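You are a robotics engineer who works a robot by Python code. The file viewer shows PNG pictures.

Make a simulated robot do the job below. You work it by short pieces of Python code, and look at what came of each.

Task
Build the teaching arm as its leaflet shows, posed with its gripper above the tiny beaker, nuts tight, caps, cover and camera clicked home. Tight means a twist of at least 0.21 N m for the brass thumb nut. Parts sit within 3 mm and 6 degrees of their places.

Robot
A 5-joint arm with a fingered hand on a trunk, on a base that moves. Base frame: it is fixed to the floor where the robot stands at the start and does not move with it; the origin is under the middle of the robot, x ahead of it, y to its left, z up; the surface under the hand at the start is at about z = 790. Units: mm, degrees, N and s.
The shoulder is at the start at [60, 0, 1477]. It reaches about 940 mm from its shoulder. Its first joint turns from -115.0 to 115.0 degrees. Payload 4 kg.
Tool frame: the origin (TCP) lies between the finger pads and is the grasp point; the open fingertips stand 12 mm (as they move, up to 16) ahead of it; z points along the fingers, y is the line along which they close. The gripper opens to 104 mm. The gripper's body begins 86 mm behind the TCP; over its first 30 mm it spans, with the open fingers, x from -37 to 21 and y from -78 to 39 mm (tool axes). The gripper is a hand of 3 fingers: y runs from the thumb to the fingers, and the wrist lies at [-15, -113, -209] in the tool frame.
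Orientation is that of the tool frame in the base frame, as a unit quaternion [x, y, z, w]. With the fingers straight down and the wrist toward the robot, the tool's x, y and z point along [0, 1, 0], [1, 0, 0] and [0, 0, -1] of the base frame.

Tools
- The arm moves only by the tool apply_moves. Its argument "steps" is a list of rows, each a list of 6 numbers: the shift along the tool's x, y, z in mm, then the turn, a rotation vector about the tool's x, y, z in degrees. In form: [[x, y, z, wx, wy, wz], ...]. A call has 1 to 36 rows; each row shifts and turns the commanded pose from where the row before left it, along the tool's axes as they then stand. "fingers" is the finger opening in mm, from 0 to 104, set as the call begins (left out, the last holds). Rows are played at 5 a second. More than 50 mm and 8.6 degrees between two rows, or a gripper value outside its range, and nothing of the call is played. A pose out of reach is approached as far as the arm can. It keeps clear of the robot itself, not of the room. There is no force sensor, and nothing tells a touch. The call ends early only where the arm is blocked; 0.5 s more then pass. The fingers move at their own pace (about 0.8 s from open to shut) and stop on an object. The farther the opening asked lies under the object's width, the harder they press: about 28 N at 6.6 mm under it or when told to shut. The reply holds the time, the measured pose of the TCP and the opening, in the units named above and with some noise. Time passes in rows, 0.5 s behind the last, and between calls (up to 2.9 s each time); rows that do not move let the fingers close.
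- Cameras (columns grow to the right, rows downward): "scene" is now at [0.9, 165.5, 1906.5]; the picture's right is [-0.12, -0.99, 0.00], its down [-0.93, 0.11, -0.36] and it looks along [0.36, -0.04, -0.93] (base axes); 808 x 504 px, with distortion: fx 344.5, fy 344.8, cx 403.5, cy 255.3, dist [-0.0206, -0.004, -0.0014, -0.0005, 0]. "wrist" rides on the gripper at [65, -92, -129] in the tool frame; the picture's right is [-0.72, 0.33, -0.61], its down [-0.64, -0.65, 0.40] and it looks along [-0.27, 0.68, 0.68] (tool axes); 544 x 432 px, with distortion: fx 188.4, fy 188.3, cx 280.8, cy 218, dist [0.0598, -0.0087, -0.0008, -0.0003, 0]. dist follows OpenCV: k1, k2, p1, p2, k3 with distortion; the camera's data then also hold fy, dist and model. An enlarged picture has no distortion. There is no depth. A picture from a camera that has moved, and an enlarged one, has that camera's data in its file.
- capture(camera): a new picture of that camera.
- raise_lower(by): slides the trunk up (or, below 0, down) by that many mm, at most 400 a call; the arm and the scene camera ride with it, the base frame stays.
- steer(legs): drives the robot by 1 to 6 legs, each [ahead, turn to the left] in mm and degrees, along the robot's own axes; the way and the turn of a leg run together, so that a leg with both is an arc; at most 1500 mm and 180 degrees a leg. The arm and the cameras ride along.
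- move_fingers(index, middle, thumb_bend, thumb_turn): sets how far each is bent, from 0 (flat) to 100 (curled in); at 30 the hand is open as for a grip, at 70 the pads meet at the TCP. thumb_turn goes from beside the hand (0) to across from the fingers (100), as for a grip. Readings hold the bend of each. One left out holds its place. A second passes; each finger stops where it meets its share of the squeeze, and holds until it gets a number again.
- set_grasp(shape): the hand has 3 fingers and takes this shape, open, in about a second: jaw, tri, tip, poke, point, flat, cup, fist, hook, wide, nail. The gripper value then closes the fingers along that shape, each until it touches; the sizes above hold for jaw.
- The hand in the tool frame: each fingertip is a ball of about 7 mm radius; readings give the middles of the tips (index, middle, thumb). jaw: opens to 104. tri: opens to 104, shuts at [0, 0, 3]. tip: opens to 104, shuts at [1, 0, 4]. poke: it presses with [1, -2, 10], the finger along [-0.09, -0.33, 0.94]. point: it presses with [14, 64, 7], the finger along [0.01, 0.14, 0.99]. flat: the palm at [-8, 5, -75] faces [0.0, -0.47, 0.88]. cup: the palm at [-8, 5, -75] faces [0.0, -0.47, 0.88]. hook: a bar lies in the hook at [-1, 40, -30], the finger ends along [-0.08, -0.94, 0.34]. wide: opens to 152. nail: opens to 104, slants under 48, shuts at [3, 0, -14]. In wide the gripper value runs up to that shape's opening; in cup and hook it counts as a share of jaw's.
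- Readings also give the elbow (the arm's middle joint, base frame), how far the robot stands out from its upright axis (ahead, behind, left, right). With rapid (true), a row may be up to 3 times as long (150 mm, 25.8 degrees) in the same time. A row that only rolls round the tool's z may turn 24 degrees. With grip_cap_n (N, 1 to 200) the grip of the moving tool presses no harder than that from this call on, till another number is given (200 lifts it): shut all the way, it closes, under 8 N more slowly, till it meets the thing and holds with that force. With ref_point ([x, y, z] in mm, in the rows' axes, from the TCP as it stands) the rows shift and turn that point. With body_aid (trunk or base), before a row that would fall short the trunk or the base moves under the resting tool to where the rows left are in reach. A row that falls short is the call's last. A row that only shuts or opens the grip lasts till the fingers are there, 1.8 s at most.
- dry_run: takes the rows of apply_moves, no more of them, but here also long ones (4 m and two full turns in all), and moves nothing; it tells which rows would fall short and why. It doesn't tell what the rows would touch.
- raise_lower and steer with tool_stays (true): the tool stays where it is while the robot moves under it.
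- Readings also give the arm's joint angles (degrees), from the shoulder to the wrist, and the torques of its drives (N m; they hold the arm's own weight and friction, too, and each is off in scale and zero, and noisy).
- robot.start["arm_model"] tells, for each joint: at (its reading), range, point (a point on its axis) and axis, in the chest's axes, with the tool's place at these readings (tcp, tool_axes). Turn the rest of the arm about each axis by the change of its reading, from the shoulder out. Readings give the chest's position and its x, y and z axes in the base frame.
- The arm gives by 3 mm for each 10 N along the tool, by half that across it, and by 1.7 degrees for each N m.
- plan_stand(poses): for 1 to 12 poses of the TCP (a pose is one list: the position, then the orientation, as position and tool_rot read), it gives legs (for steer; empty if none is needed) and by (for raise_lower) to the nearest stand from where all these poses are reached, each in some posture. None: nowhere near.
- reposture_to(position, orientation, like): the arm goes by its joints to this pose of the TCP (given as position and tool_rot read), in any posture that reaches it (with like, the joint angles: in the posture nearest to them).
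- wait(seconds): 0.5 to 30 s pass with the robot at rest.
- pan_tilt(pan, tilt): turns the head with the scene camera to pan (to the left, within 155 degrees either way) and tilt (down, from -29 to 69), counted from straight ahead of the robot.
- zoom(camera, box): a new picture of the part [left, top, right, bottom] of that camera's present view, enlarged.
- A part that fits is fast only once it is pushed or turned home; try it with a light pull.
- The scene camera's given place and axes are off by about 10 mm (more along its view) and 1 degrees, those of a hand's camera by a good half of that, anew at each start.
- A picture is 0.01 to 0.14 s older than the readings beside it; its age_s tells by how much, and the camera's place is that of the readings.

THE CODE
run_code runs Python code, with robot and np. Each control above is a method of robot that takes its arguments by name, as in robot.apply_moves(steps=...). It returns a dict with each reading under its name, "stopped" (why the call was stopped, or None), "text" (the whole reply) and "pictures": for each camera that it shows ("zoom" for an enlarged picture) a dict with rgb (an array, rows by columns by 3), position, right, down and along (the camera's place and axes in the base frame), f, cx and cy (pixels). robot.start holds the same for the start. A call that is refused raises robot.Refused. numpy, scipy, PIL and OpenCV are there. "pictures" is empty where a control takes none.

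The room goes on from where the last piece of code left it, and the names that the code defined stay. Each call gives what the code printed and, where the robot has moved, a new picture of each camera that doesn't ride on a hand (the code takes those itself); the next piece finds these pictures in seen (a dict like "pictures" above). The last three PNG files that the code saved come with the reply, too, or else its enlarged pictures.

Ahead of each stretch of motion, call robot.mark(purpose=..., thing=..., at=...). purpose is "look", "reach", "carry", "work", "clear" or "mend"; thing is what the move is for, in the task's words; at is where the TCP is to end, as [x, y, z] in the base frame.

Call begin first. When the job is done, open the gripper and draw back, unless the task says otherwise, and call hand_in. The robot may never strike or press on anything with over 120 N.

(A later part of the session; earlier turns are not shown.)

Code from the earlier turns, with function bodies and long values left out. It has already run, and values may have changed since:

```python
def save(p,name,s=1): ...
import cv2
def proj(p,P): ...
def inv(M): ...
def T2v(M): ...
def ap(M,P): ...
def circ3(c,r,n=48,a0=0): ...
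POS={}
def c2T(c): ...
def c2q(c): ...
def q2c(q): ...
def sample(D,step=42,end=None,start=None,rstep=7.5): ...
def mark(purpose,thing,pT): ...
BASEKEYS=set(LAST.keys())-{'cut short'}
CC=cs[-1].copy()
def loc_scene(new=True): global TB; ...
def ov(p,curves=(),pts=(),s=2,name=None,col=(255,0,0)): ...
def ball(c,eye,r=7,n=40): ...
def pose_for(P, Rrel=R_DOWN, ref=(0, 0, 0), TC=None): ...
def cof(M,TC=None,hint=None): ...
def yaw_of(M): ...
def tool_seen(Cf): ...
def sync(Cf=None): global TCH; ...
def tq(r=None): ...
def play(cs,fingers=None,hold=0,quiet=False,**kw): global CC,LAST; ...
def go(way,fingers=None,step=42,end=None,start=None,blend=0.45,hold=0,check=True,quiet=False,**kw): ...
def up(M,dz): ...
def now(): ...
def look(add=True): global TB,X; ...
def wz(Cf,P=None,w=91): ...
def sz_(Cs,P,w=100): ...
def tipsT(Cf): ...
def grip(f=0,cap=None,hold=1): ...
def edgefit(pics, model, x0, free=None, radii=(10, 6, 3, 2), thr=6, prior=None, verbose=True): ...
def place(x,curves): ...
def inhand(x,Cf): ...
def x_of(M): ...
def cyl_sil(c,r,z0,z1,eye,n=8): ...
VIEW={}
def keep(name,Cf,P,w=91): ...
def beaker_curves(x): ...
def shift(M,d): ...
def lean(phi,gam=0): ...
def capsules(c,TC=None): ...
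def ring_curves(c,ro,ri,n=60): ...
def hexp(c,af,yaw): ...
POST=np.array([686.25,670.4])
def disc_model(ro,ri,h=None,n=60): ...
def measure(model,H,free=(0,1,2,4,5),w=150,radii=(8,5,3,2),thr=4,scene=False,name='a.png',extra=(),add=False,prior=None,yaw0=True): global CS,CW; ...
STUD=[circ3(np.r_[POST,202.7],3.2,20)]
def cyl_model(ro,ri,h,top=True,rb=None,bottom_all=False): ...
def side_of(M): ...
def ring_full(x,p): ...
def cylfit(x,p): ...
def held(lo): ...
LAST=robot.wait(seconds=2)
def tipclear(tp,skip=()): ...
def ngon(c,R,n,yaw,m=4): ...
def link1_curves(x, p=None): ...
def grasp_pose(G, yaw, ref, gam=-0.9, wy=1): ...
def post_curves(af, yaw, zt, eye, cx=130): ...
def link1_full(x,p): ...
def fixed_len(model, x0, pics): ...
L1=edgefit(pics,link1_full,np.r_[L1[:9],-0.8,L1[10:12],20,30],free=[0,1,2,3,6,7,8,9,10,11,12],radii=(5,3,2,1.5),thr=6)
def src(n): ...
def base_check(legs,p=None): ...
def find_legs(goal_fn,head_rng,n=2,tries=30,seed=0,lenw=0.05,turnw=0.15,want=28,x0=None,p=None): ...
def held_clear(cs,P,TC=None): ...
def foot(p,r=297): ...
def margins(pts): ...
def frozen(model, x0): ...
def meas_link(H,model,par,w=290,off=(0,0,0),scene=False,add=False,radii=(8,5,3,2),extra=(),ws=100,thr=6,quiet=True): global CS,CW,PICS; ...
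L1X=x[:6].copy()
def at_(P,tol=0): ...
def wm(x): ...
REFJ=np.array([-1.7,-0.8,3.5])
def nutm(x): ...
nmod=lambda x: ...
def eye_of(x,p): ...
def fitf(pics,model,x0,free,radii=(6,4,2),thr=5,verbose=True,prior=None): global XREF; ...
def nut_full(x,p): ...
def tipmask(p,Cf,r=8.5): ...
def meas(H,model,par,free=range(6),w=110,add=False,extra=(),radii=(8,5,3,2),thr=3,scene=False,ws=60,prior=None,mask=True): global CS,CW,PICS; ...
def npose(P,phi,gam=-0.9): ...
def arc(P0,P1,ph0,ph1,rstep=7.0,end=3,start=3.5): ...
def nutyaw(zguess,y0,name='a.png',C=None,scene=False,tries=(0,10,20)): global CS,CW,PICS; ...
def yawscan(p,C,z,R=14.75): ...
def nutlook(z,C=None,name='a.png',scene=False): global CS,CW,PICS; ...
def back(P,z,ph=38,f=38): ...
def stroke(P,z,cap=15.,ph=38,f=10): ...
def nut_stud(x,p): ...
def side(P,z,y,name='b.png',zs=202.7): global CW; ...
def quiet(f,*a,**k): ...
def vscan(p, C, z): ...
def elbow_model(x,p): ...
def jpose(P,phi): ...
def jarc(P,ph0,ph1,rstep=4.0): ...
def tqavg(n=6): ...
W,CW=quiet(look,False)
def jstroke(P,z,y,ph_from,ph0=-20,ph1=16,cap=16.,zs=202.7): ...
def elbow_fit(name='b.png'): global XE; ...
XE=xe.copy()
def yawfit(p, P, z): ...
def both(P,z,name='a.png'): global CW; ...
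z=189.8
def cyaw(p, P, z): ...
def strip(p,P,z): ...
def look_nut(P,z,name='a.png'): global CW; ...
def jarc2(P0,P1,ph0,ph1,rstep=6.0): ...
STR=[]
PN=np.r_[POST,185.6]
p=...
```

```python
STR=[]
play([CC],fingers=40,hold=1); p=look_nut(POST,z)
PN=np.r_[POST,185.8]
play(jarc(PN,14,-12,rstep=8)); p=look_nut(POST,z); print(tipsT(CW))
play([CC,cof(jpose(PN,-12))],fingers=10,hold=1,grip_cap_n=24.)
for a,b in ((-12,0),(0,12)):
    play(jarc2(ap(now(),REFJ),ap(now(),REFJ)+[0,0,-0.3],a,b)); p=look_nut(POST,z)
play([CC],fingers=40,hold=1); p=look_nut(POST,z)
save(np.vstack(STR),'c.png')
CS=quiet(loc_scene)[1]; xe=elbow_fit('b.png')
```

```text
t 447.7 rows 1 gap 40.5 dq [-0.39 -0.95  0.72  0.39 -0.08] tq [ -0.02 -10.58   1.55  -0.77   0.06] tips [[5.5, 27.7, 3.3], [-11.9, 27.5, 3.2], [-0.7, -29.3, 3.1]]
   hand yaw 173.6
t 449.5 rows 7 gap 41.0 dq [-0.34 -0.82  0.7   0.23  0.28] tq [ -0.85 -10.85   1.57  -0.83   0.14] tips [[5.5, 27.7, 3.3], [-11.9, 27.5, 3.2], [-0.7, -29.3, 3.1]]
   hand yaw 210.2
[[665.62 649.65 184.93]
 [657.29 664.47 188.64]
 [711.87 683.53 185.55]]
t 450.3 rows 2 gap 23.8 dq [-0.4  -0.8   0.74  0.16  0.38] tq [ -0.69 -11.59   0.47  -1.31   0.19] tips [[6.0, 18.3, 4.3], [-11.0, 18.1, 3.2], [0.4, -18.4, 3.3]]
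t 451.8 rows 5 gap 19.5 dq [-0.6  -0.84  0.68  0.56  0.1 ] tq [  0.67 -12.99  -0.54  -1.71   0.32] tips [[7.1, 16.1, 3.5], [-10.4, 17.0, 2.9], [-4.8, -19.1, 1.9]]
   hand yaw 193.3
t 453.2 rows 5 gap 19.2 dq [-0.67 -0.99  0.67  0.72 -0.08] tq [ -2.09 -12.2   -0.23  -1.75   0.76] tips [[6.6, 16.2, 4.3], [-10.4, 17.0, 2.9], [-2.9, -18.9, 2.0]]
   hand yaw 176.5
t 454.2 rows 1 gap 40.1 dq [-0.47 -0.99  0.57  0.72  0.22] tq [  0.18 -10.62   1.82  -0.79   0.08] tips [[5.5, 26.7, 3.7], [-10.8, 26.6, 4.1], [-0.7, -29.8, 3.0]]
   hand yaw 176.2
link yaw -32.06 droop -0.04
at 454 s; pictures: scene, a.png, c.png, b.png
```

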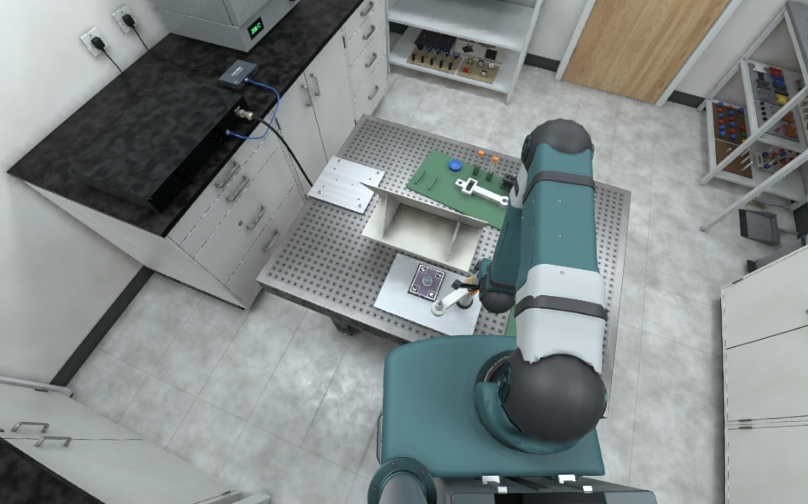

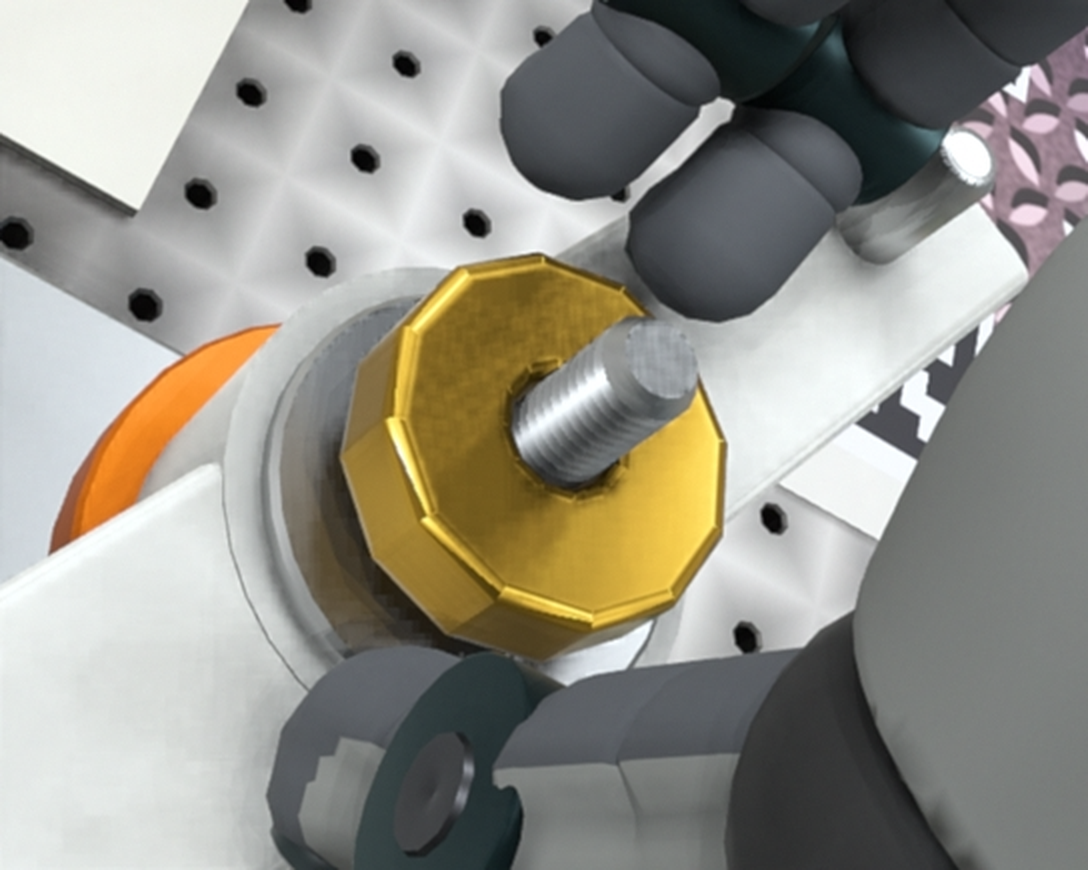

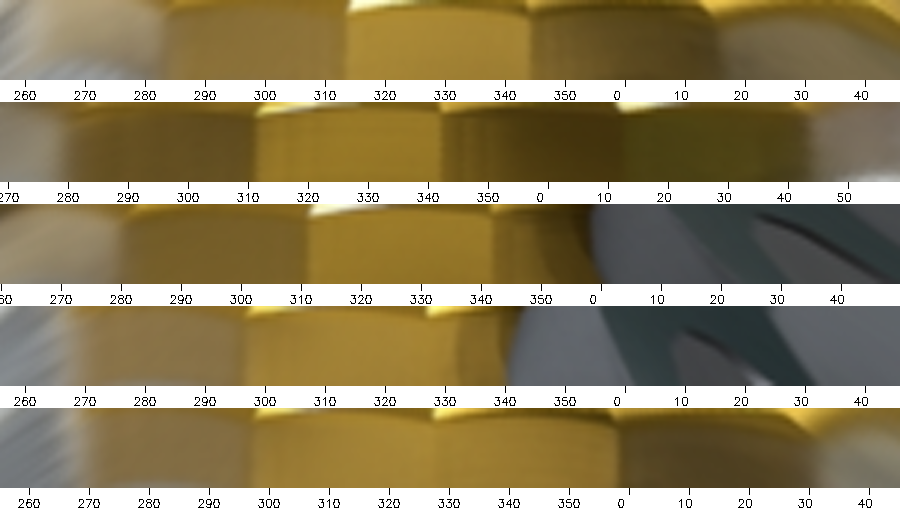

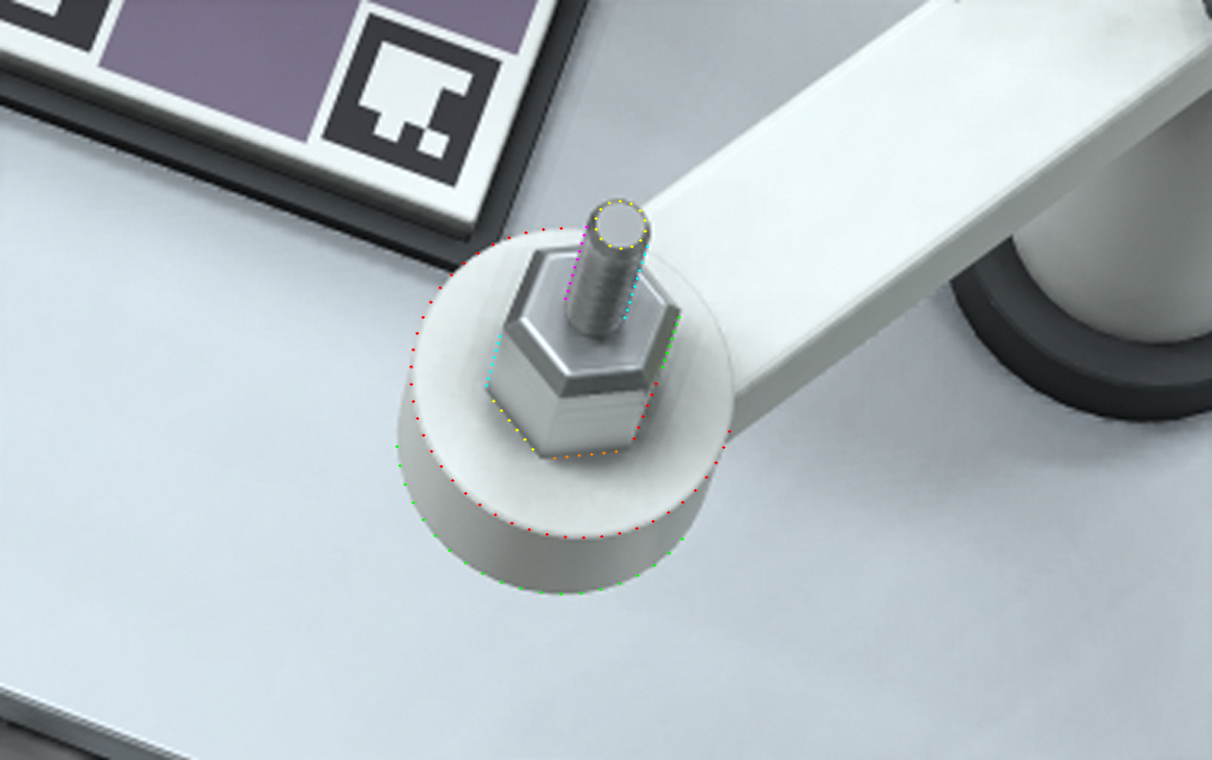

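```python
def jac(c,P):
    q=c2q(c); M0=TCH@c2T(c); J=[]
    for i in range(5):
        dq=q.copy(); dq[i]+=0.01; M1=TCH@c2T(q2c(dq)); D=M1@inv(M0); w=T2v(D)[:3]/np.radians(0.01); v=(ap(D,P)-P)/np.radians(0.01)/1000; J.append(np.r_[v,w])
    return np.array(J)
def wrench(c,P,dtau,sig=(0.6,0.7,0.6,0.12,0.05)):
    J=jac(c,P); M=TCH@c2T(c); y=M[:3,1].copy(); y[2]=0; y/=np.linalg.norm(y); xx=np.cross([0,0,1],y)
    B=np.zeros((6,6)); B[:3,0]=xx; B[:3,1]=y; B[2,2]=1; B[5,3]=1; B[3:,4]=y; B[3:,5]=xx
    A=(J@B)/np.array(sig)[:,None]; pr=np.diag(1/np.array([30,30,30,1,0.12,0.12])); A=np.vstack([A,pr]); b=np.r_[np.array(dtau)/np.array(sig),np.zeros(6)]
    w=np.linalg.lstsq(A,b,rcond=None)[0]; sd=np.sqrt(np.diag(np.linalg.inv(A.T@A))); print('on nut: F(left,fwd,up)',w[:3].round(1),'Mz %.2f +- %.2f'%(w[3],sd[3]),'Mtw %.2f Mx %.2f'%(w[4],w[5]))
Pn=np.r_[POST,185.5]
for nm,ph,d in (('free nut, buckled',13,(6.52,-0.31,1.06,-0.24,-0.32)),('running 399',16,(1.1,-1.5,-1.5,-1.3,0.25)),('running 406',16,(1.8,-2.2,-2.6,-1.5,0.26)),('running 413',16,(1.8,-1.1,-1.2,-1.0,0.1)),('421',16,(0.9,-2.6,-2.2,-1.77,0.39)),('429',16,(0.4,-3.1,-2.1,-1.86,0.45)),('438',16,(-0.1,-2.99,-2.55,-2.05,0.71)),('446',14,(3.25,-0.49,-0.44,-0.3,0.17)),('451',0,(0.7,-2.2,-2.2,-0.9,0.22)),('453',12,(-2.27,-1.58,-2.05,-0.96,0.68))):
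    print(nm,end=': '); wrench(cof(jpose(Pn,ph)),Pn,d)
```

```text
free nut, buckled: on nut: F(left,fwd,up) [-16.7   3.3  -0.4] Mz -0.96 +- 0.49 Mtw 0.02 Mx -0.03
running 399: on nut: F(left,fwd,up) [-0.1  2.2 -2.3] Mz -1.75 +- 0.49 Mtw 0.04 Mx -0.04
running 406: on nut: F(left,fwd,up) [-1.1  4.9 -2.6] Mz -1.56 +- 0.49 Mtw 0.03 Mx -0.04
running 413: on nut: F(left,fwd,up) [-2.6  2.6 -1.8] Mz -1.33 +- 0.49 Mtw 0.03 Mx -0.03
421: on nut: F(left,fwd,up) [ 1.6  3.3 -3. ] Mz -2.14 +- 0.49 Mtw 0.05 Mx -0.06
429: on nut: F(left,fwd,up) [ 3.1  3.1 -3.2] Mz -2.20 +- 0.49 Mtw 0.05 Mx -0.07
438: on nut: F(left,fwd,up) [ 5.3  2.7 -3.5] Mz -2.63 +- 0.49 Mtw 0.06 Mx -0.07
446: on nut: F(left,fwd,up) [-6.8  3.2 -0.4] Mz -0.64 +- 0.49 Mtw 0.01 Mx -0.01
451: on nut: F(left,fwd,up) [-0.9  4.4 -1.1] Mz -0.35 +- 0.47 Mtw 0.00 Mx -0.01
453: on nut: F(left,fwd,up) [ 8.9  1.3 -1.5] Mz -0.94 +- 0.49 Mtw 0.02 Mx -0.02
at 454 s; pictures: none, as the robot has not moved
```

```python
def mf(**k):
    global LAST
    LAST=robot.move_fingers(**{a:float(b) for a,b in k.items()}); print('t',LAST['clock'],'bend',LAST['bend'],'tips',LAST['fingertips'],'tq',tq(),{k:LAST[k] for k in LAST if k not in BASEKEYS})
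print(LAST['bend'])
mark('work','brass thumb nut',np.r_[POST,185.5])
play(jarc(np.r_[POST,185.6],12,7),grip_cap_n=28.)
mf(index=45,middle=55,thumb_bend=54,thumb_turn=90)
STR=[]; p=look_nut(POST,z); print(ap(inv(tool_seen(CW)),np.r_[POST,185.3]))
```

```text
[55.0, 55.0, 55.0, 100.0]
t 455.5 rows 4 gap 40.8 dq [-0.53 -0.96  0.76  0.35  0.4 ] tq [  0.58 -11.18   1.77  -0.82   0.04] tips [[5.5, 26.7, 3.7], [-10.8, 26.6, 4.1], [0.1, -28.0, 2.9]]
t 456.3 bend [45.0, 55.0, 53.0, 93.0] tips [[6.2, 39.1, 3.9], [-10.8, 26.6, 4.1], [14.7, -29.3, 2.4]] tq [ -0.27 -10.84   1.4   -0.76   0.07] {}
   hand yaw 182.7
[-2.18 -0.67  4.62]
at 456 s; pictures: scene, a.png
```

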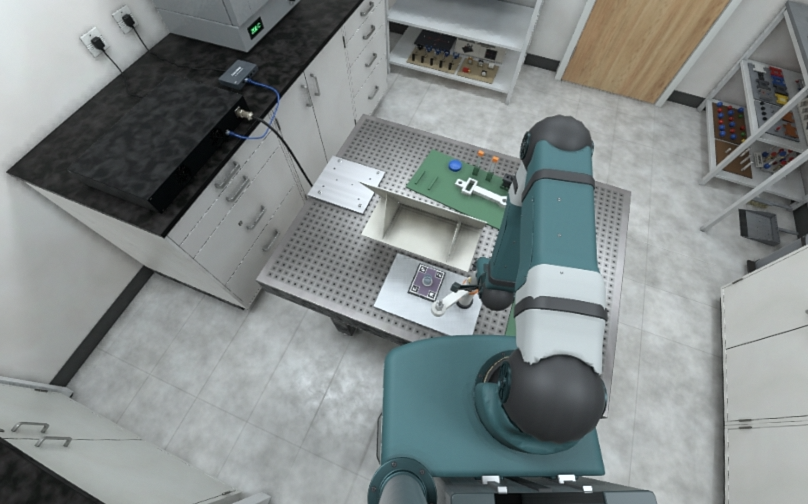

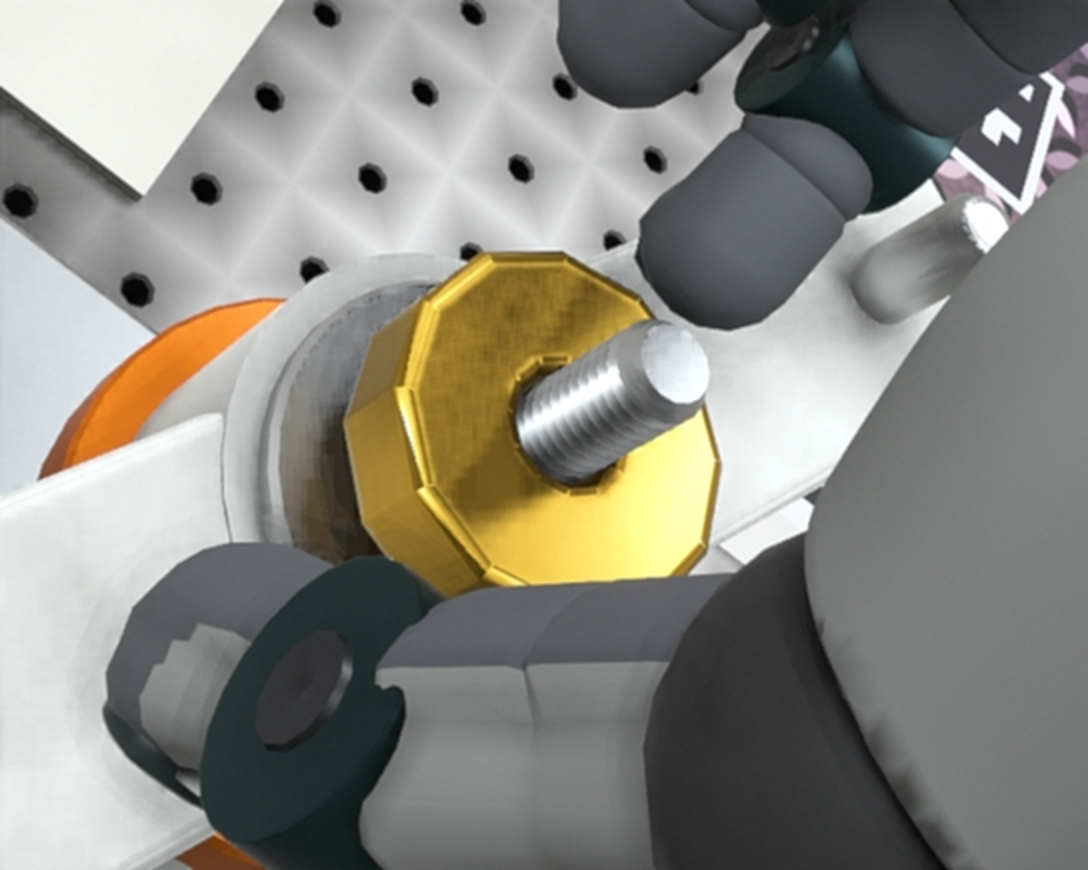

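```python
mf(middle=68,thumb_bend=68,thumb_turn=95)
p=look_nut(POST,z); print(ap(inv(tool_seen(CW)),np.r_[POST,185.3]))
LAST=robot.wait(seconds=0.6); print(LAST['bend'],LAST['fingertips'],tq())
p=look_nut(POST,z,'b.png')
save(np.vstack(STR),'c.png')
```

```text
t 457.6 bend [45.0, 63.0, 69.0, 98.0] tips [[6.2, 39.1, 3.9], [-12.2, 14.4, 6.3], [7.7, -9.7, 2.3]] tq [  1.43 -11.91  -0.82  -1.81   0.01] {}
   hand yaw 182.9
[-2.66  2.08  5.18]
[45.0, 66.0, 66.0, 98.0] [[6.2, 39.1, 3.9], [-11.8, 11.4, 5.8], [7.2, -15.4, 3.1]] [ 0.42 -9.82  2.79 -0.16 -0.03]
   hand yaw 182.9
at 458 s; pictures: scene, a.png, b.png, c.png
```

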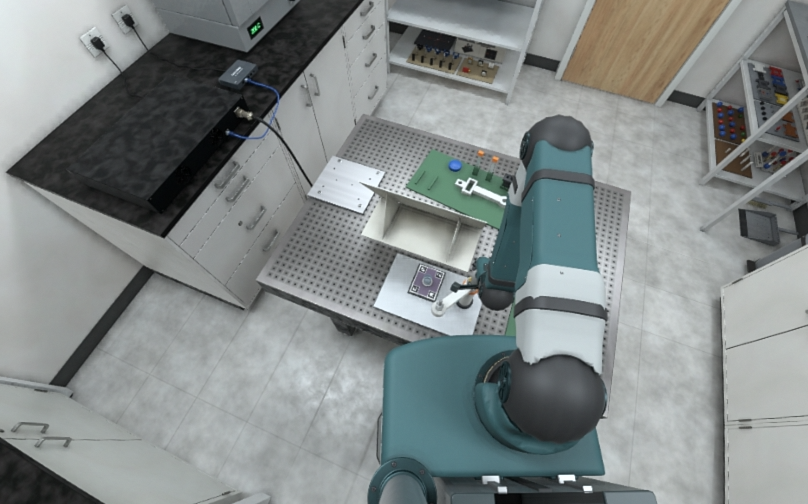

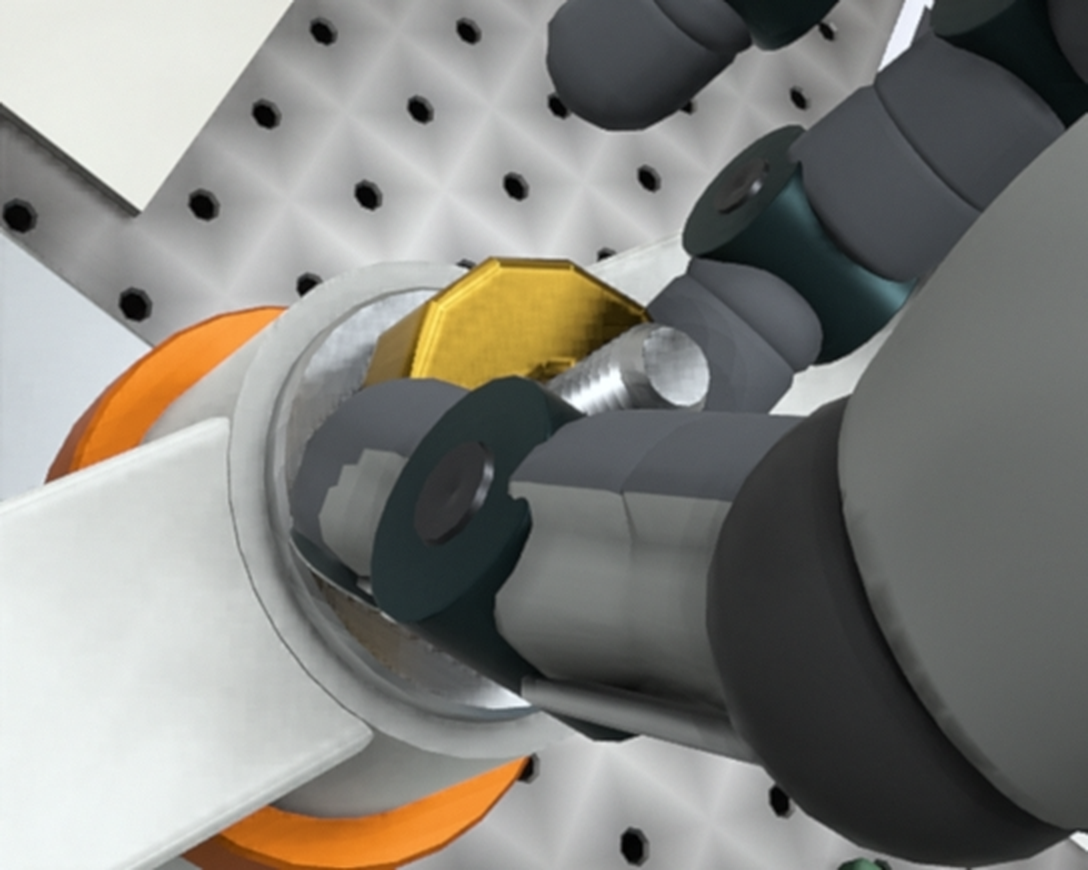

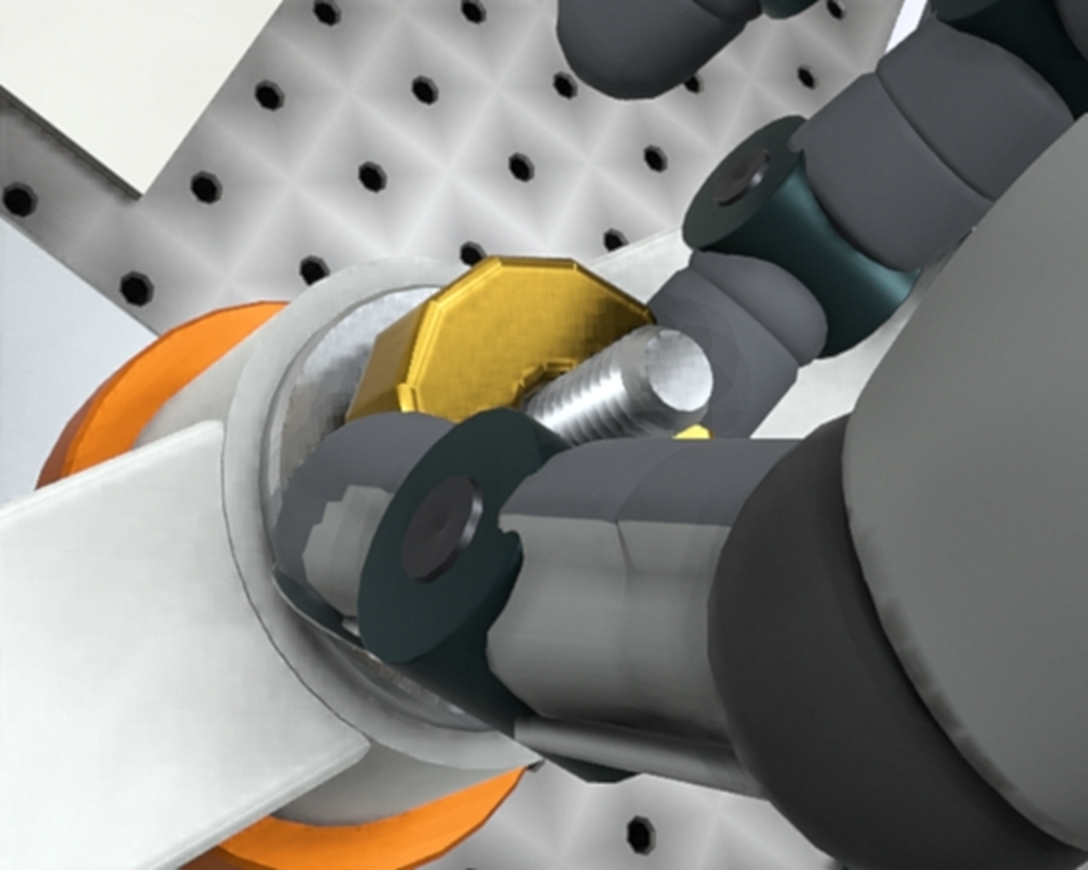

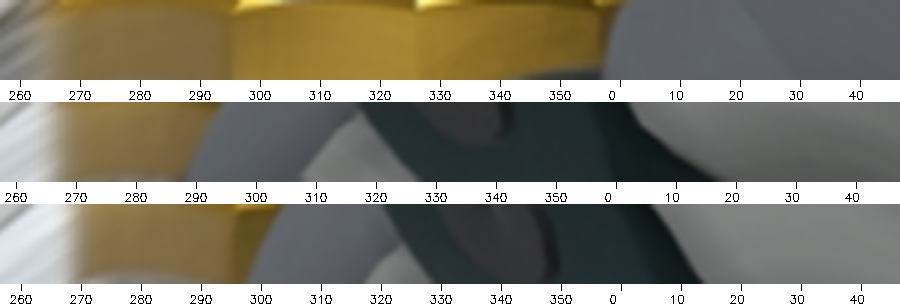

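```python
mf(middle=75,thumb_bend=75)
LAST=robot.wait(seconds=0.5); print(LAST['bend'],LAST['fingertips'],tq())
p=look_nut(POST,z,'a.png'); print(ap(inv(tool_seen(CW)),np.r_[POST,185.3]))
play([CC],fingers=44,hold=2); p=look_nut(POST,z,'b.png')
save(np.vstack(STR),'c.png')
```

```text
t 459.2 bend [45.0, 66.0, 69.0, 97.0] tips [[6.2, 39.1, 3.9], [-12.7, 12.3, 4.7], [9.0, -9.1, 2.9]] tq [ -0.81 -11.84   0.16  -1.03   0.42] {}
[45.0, 66.0, 69.0, 97.0] [[6.2, 39.1, 3.9], [-12.7, 12.3, 4.7], [9.0, -9.1, 2.9]] [ -1.65 -11.74   0.45  -1.17   0.49]
   hand yaw 183.1
[-2.5   0.59  4.13]
t 461.2 rows 2 gap 45.8 dq [-0.53 -0.86  0.66  0.35  0.3 ] tq [ -0.42 -11.06   1.48  -0.74   0.1 ] tips [[6.1, 30.2, 4.0], [-11.3, 28.5, 3.4], [0.1, -29.8, 2.6]]
   hand yaw 182.9
at 461 s; pictures: scene, a.png, b.png, c.png
```

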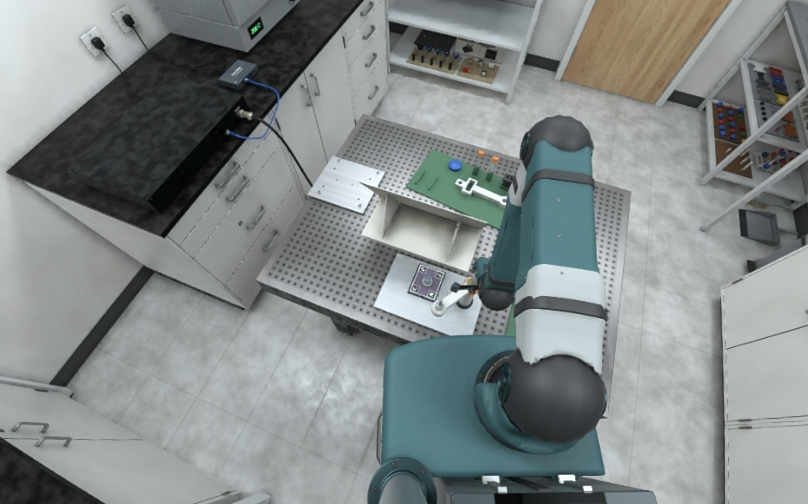

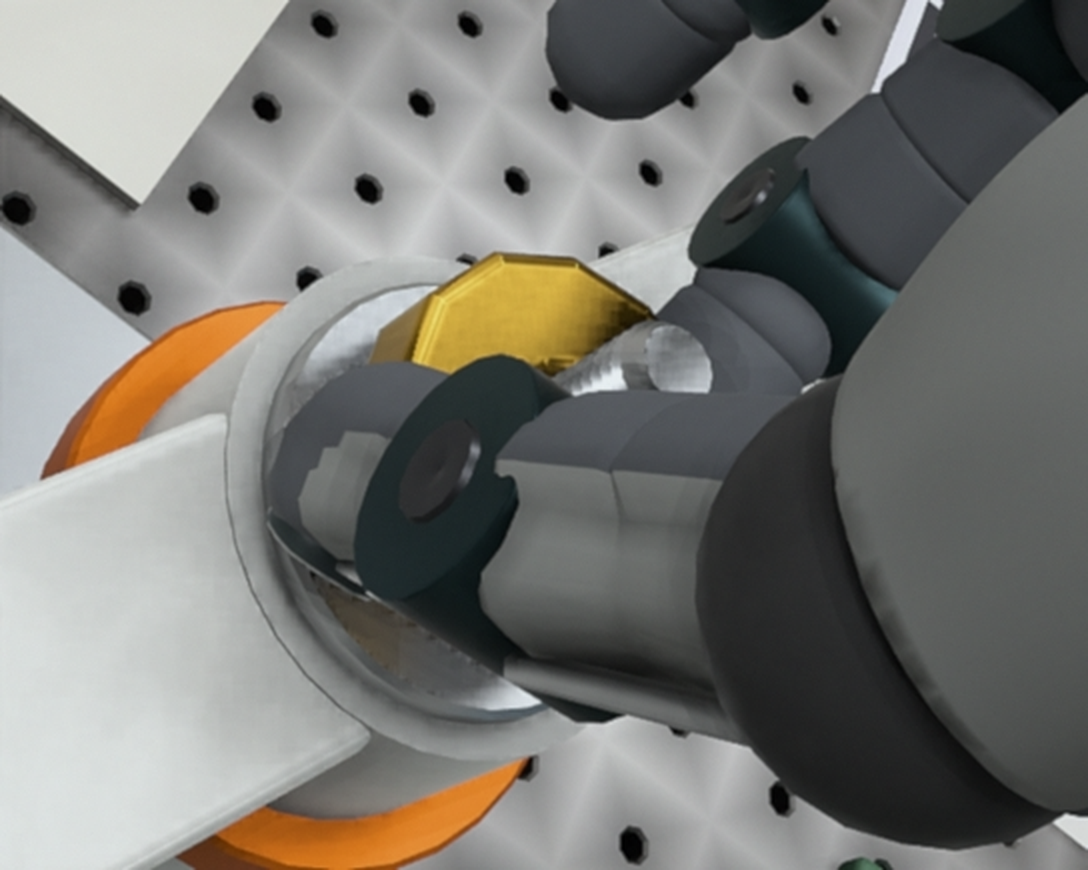

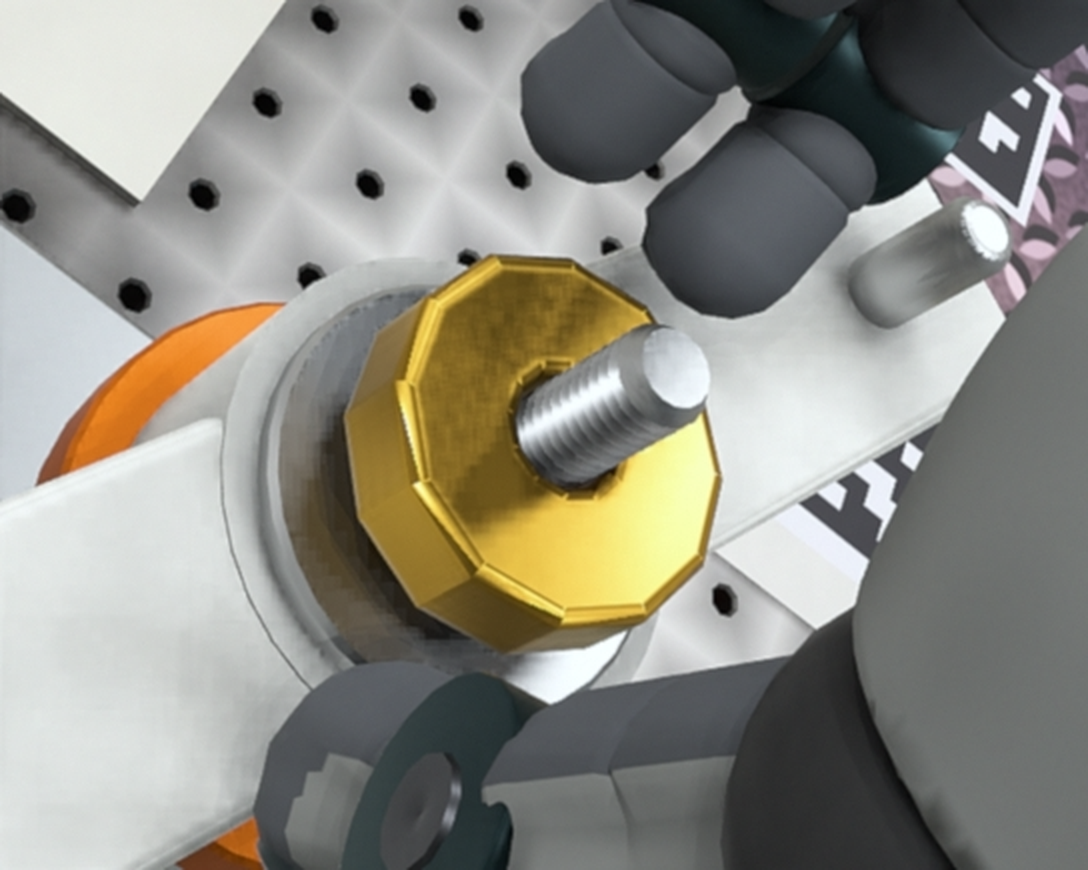

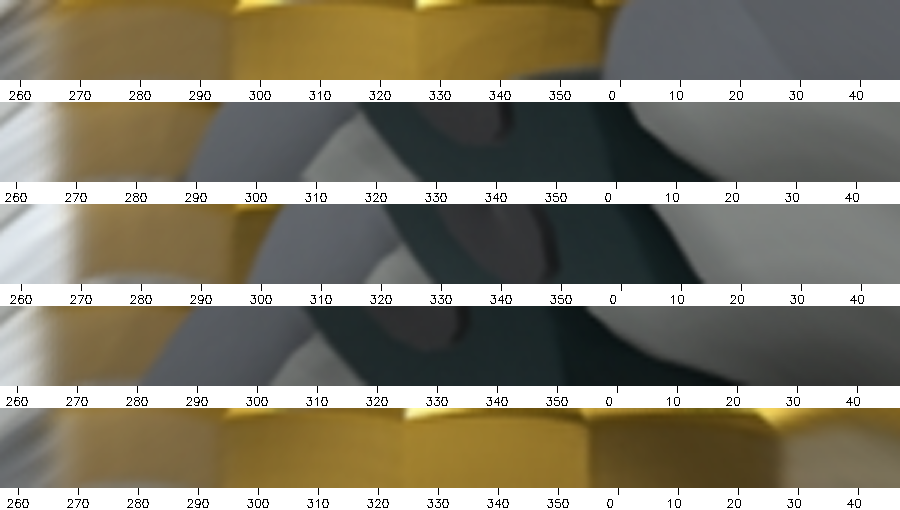

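```python
Mg=pose_for(np.r_[POS['weight'][:2],23],lean(0,-0.9),REFJ)
mark('reach','brass weight',Mg[:3,3])
ca=cof(up(now(),60)); cb=cof(up(Mg,130)); cm=(ca+cb)/2; cm[2]=ca[2]
go([ca,cm,cb,up(Mg,32)],fingers=42,step=45,start=14,end=12,hold=1)
W,CW=look()
p=keep('weight',CW,POS['weight']+[-8,5,-8],130)
wtm=cyl_model(15.75,4.8,20)
x=fitf([p],frozen(wtm,np.r_[POS['weight'],0,0,0]),np.r_[POS['weight'],0,0,0],[0,1]); ov(p,wtm(x,p),name='a.png')
CS=quiet(loc_scene)[1]; XE[2]=172.4
p=sz_(CS,place(L1X,[[40,0,0]])[0],110); x0=np.r_[XE,L1[6:]]; xl=edgefit([p],frozen(link1_full,x0),x0,free=[0,1,3],radii=(5,3,2)); ov(p,frozen(link1_full,xl)(xl,p)+STUD,s=1.5,name='b.png')
print(tipsT(CW))
```

```text
clear {'leaflet': (111, 'palm'), 'post': (29, 'palm'), 'bigbeaker': (107, 'palm'), 'link1': (48, 'palm')}
t 464.6 rows 16 gap 42.7 dq [-0.17 -1.18  1.53 -0.15 -0.1 ] tq [ -0.1  -13.26  -0.92  -0.8    0.05] tips [[6.5, 27.6, 3.8], [-11.8, 28.1, 4.0], [0.0, -29.7, 3.1]]
grid 68 of 93 rms mm 0.12
shift [-0.54 -0.64] score 1.62 cam moved by [-1.11  0.53  0.21] [-0.03 -0.11  0.2 ] span [ 228.6 1041.4] [ 787.4 1143. ]
sync shift [ 1.33 -2.17  4.62] rot [-0.03 -0.29  0.33]
fit [ 649.6  1075.08   28.26    0.      0.      0.  ] inl 67 / 114 sd [0.04 0.04]
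fit [686.28 670.44 172.4  -32.03   0.    -0.04  20.05  21.04  27.12  -0.94  58.06  15.8   20.01  30.  ] inl 221 / 260 sd [0.03 0.04 0.02]
[[ 622.1  1088.06   56.54]
 [ 633.57 1102.33   56.4 ]
 [ 669.96 1055.89   56.6 ]]
at 465 s; pictures: scene, a.png, b.png
```

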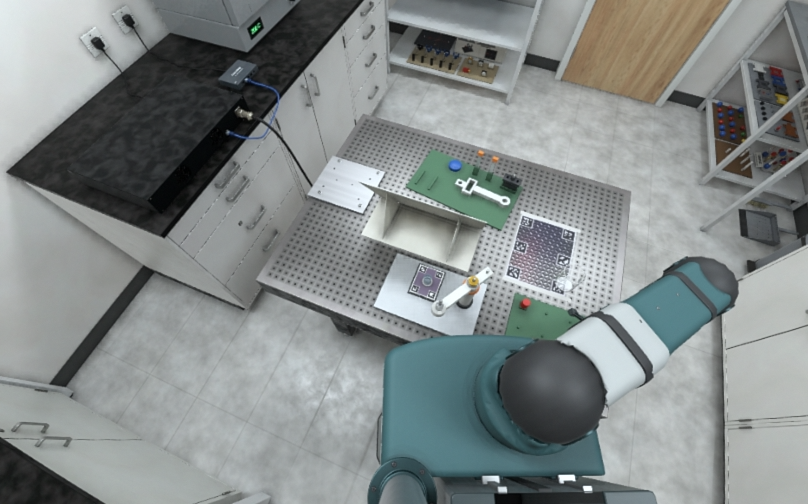

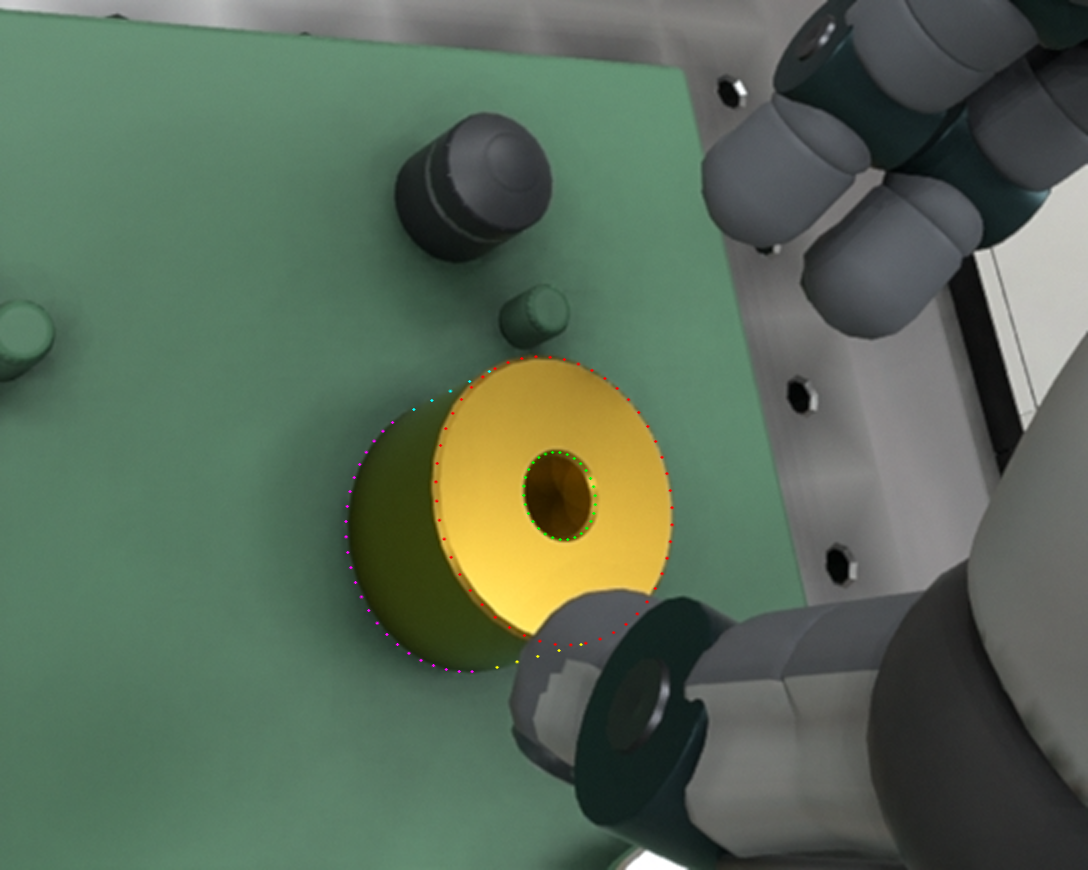

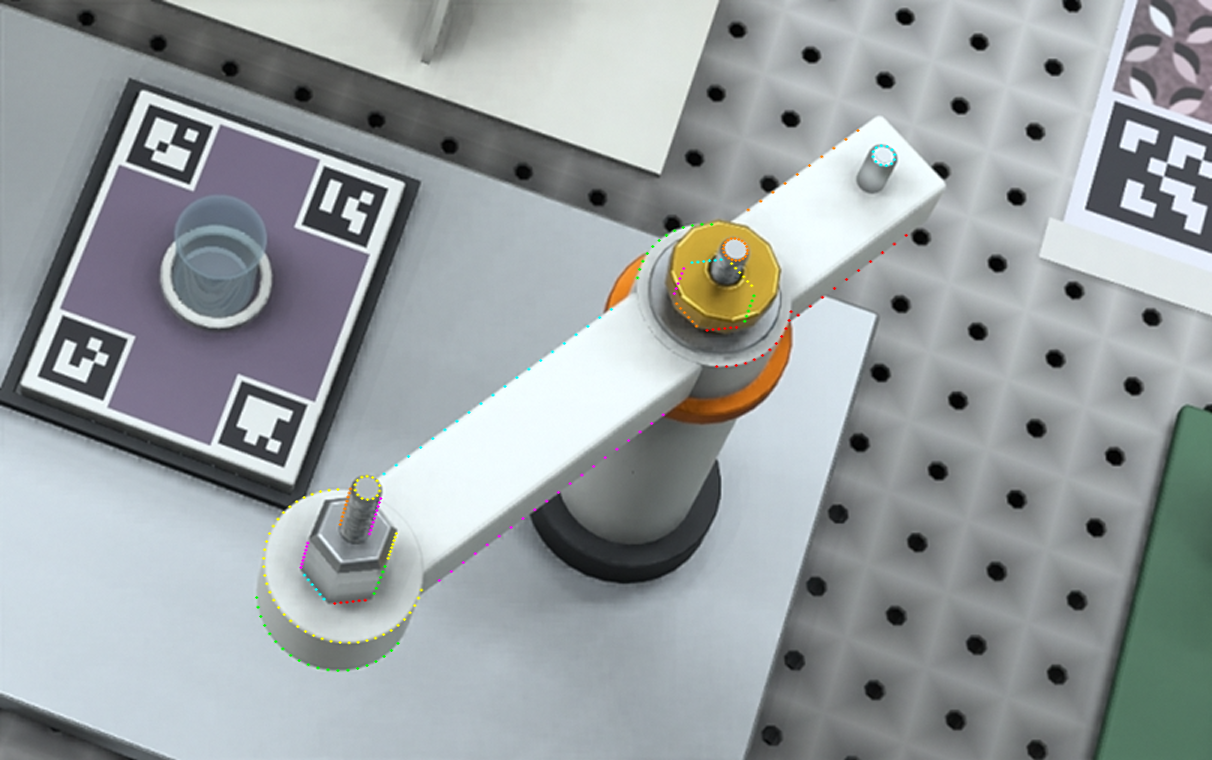

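```python
print(LAST['chest position'],LAST['trunk travel left (down, up)'],{k:v for k,v in POS.items() if 'peg' in k})
L1X=xl[:6].copy(); POS['weight']=x[:3].copy()
TAIL=place(L1X,[[-58,0,15.8]])[0]; ELB=place(L1X,[[130,0,0]])[0]; print(TAIL,ELB)
Mg=pose_for(np.r_[POS['weight'][:2],23.2],lean(0,-0.9),REFJ)
go([Mg],step=14,end=4)
grip(12,cap=14,hold=3)
W,CW=quiet(look,False); print(tipsT(CW)); Hw=inhand(np.r_[POS['weight'],0,0,0],CW)
Mt=pose_for(TAIL+[0,0,30],lean(0,-0.9),Hw[:3,3])
mark('carry','brass weight',up(Mt,-26)[:3,3])
go([up(now(),20)],step=10,end=8,start=5); held(15)
wtf=lambda x,p: wtm(x[:6],p)
x,Hw=meas(Hw,wtf,[],free=[0,1,2,4,5],w=120)
```

```text
[1210.9, 194.4, 1477.0] [-990.0, 0.0] {'bigpeg1': array([781.77, 939.49,  14.89]), 'bigpeg2': array([782.87, 865.51,  14.25]), 'bigpeg3': array([ 780.48, 1089.67,   17.25]), 'peg1': array([706.78, 943.45,  12.81]), 'peg2': array([707.75, 863.23,  16.97]), 'peg3': array([626.49, 942.53,  13.78]), 'peg4': array([ 625.2 , 1087.6 ,   14.12])}
[637.1  701.21 188.16] [796.5  601.5  172.49]
clear {'bigbeaker': (103, 'palm')}
t 465.8 rows 4 gap 42.7 dq [-0.24 -1.18  1.7  -0.41  0.  ] tq [ -0.26 -12.17  -1.34  -0.71   0.07] tips [[6.5, 27.6, 3.8], [-11.8, 28.1, 4.0], [0.0, -29.7, 3.1]]
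t 467.3 rows 3 gap 25.6 dq [-0.24 -0.98  1.5  -0.31  0.  ] tq [ -0.41 -12.5   -1.31  -0.55   0.05] tips [[5.9, 17.6, 4.4], [-10.6, 18.0, 3.8], [-0.3, -20.2, 3.3]]
[[ 630.51 1080.58   22.11]
 [ 640.9  1093.4    22.76]
 [ 663.32 1060.8    22.77]]
clear {'bigbeaker': (102, 'palm')}
t 468.9 rows 3 gap 24.6 dq [-0.24 -1.23  1.55 -0.22  0.  ] tq [ -0.07 -13.68  -1.22  -0.88   0.08] tips [[5.9, 17.6, 4.4], [-10.6, 18.0, 3.8], [0.4, -19.8, 2.1]]
grid 58 of 79 rms mm 0.15
shift [ 0.31 -0.39] score 1.56 cam moved by [ 0.11 -0.82 -0.  ] [ 0.07  0.01 -0.05] span [ 254.  1041.4] [ 584.2 1143. ]
sync shift [ 0.75 -2.79  5.53] rot [ 0.02 -0.25  0.31]
fit [ 649.34 1074.67   51.85    0.02    2.51    0.4 ] inl 34 / 114 sd [0.1  0.34 0.43 0.22 0.27]
in hand [ -2.01  -0.89  -4.33  49.59  -1.91 179.97]
at 469 s; pictures: scene, a.png
```

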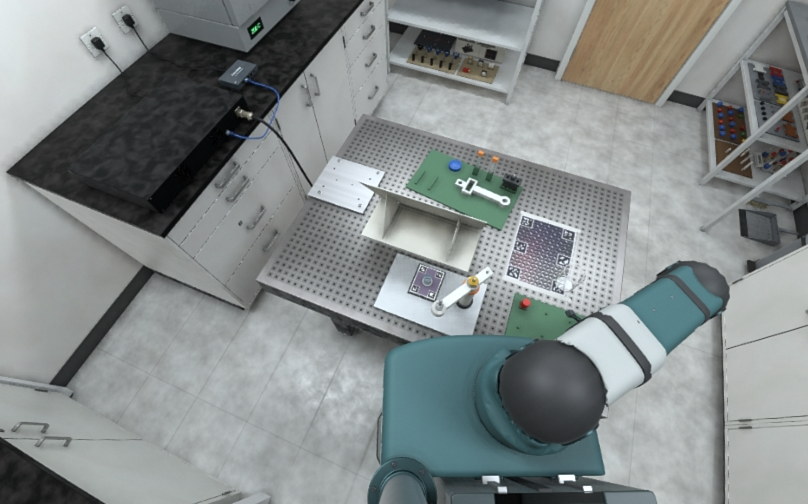

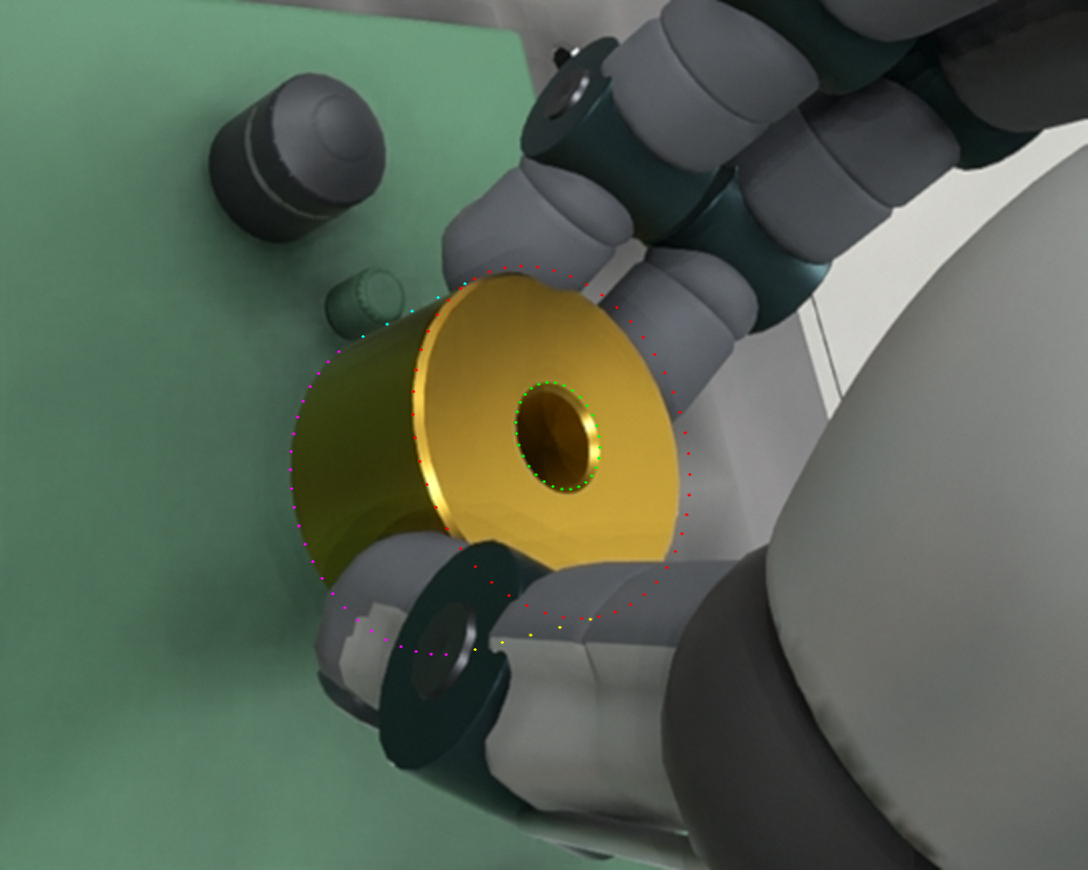

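```python
def tipmask(p,Cf,r=7.8):
    Mt=tool_seen(Cf); tp=np.array(LAST['fingertips']); m=np.zeros(p['rgb'].shape[:2],np.uint8); eye=np.array(p['position']); segs=[]
    for i,t in enumerate(tp):
        if t[2]<-25: continue
        if i==2: segs+=[(t,t+[0,-6,-10],r+0.5),(t+[0,-8,-12],t+[0,-24,-36],r+3),(t+[0,-32,-52],np.array([0,-62,-80.]),17)]
        else: segs+=[(t,t+[0,8,-12],r),(t+[0,8,-12],t+[0,24,-36],r+1)]
    for a,b,rr in segs:
        for s in np.linspace(0,1,10):
            c=ap(Mt,a+(b-a)*s); cv2.fillConvexPoly(m,proj(p,ball(c,eye,rr,20)).round().astype(np.int32),1)
    return m>0
p=PICS[0]; p['mask']=tipmask(p,CW); im=p['rgb'].copy(); im[p['mask']]//=2; save(im,'c.png')
wtm=cyl_model(15.6,4.8,19.6,rb=16.0)
x0=np.r_[POS['weight']+[0,0,20.5],0,0,0]
x=fitf([p],frozen(wtf,x0),x0,[0,1,2,4,5]); ov(p,wtm(x,p),name='b.png'); Hw=inhand(x,CW); print(x_of(Hw))
Mt=pose_for(TAIL+[0,0,28],lean(0,-0.9),Hw[:3,3])
ca=cof(up(now(),150)); cb=cof(up(Mt,40)); cm=(ca+cb)/2; cm[2]=cb[2]+5
go([ca,cm,cb,Mt],step=38,start=14,end=8,hold=1); held(15)
TP=[circ3(TAIL,3.1,16)]
x,Hw=meas(Hw,lambda x,p: wtm(x[:6],p),[],free=[0,1,2,4,5],w=130,extra=TP)
```

```text
fit [ 648.75 1077.07   48.6     0.      1.85   -0.12] inl 42 / 112 sd [0.07 0.19 0.23 0.17 0.31]
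[ -3.44   1.07  -1.05  49.61  -1.24 179.44]
clear {'leaflet': (75, 'palm'), 'post': (76, 'palm'), 'bigbeaker': (104, 'palm'), 'link1': (66, 'palm')}
t 472.8 rows 18 gap 24.7 dq [-0.28 -0.98  0.58  0.7   0.2 ] tq [ -0.35 -12.23   0.65  -0.95   0.13] tips [[5.6, 17.7, 2.3], [-10.6, 18.0, 3.8], [0.4, -19.8, 2.1]]
grid 111 of 208 rms mm 0.26
shift [-0.84 -0.21] score 1.21 cam moved by [-0.35 -0.28 -0.53] [-0.01  0.08 -0.04] span [152.4 330.2] [ 762. 1143.]
sync shift [ 1.41 -2.23  3.46] rot [ 0.1  -0.26  0.2 ]
fit [638.04 702.27 214.84  47.76  -2.17   0.58] inl 54 / 112 sd [0.13 0.08 0.17 0.18 0.26]
in hand [  -4.51    0.9    -1.7    49.64    2.63 -179.86]
at 473 s; pictures: scene, c.png, b.png, a.png
```

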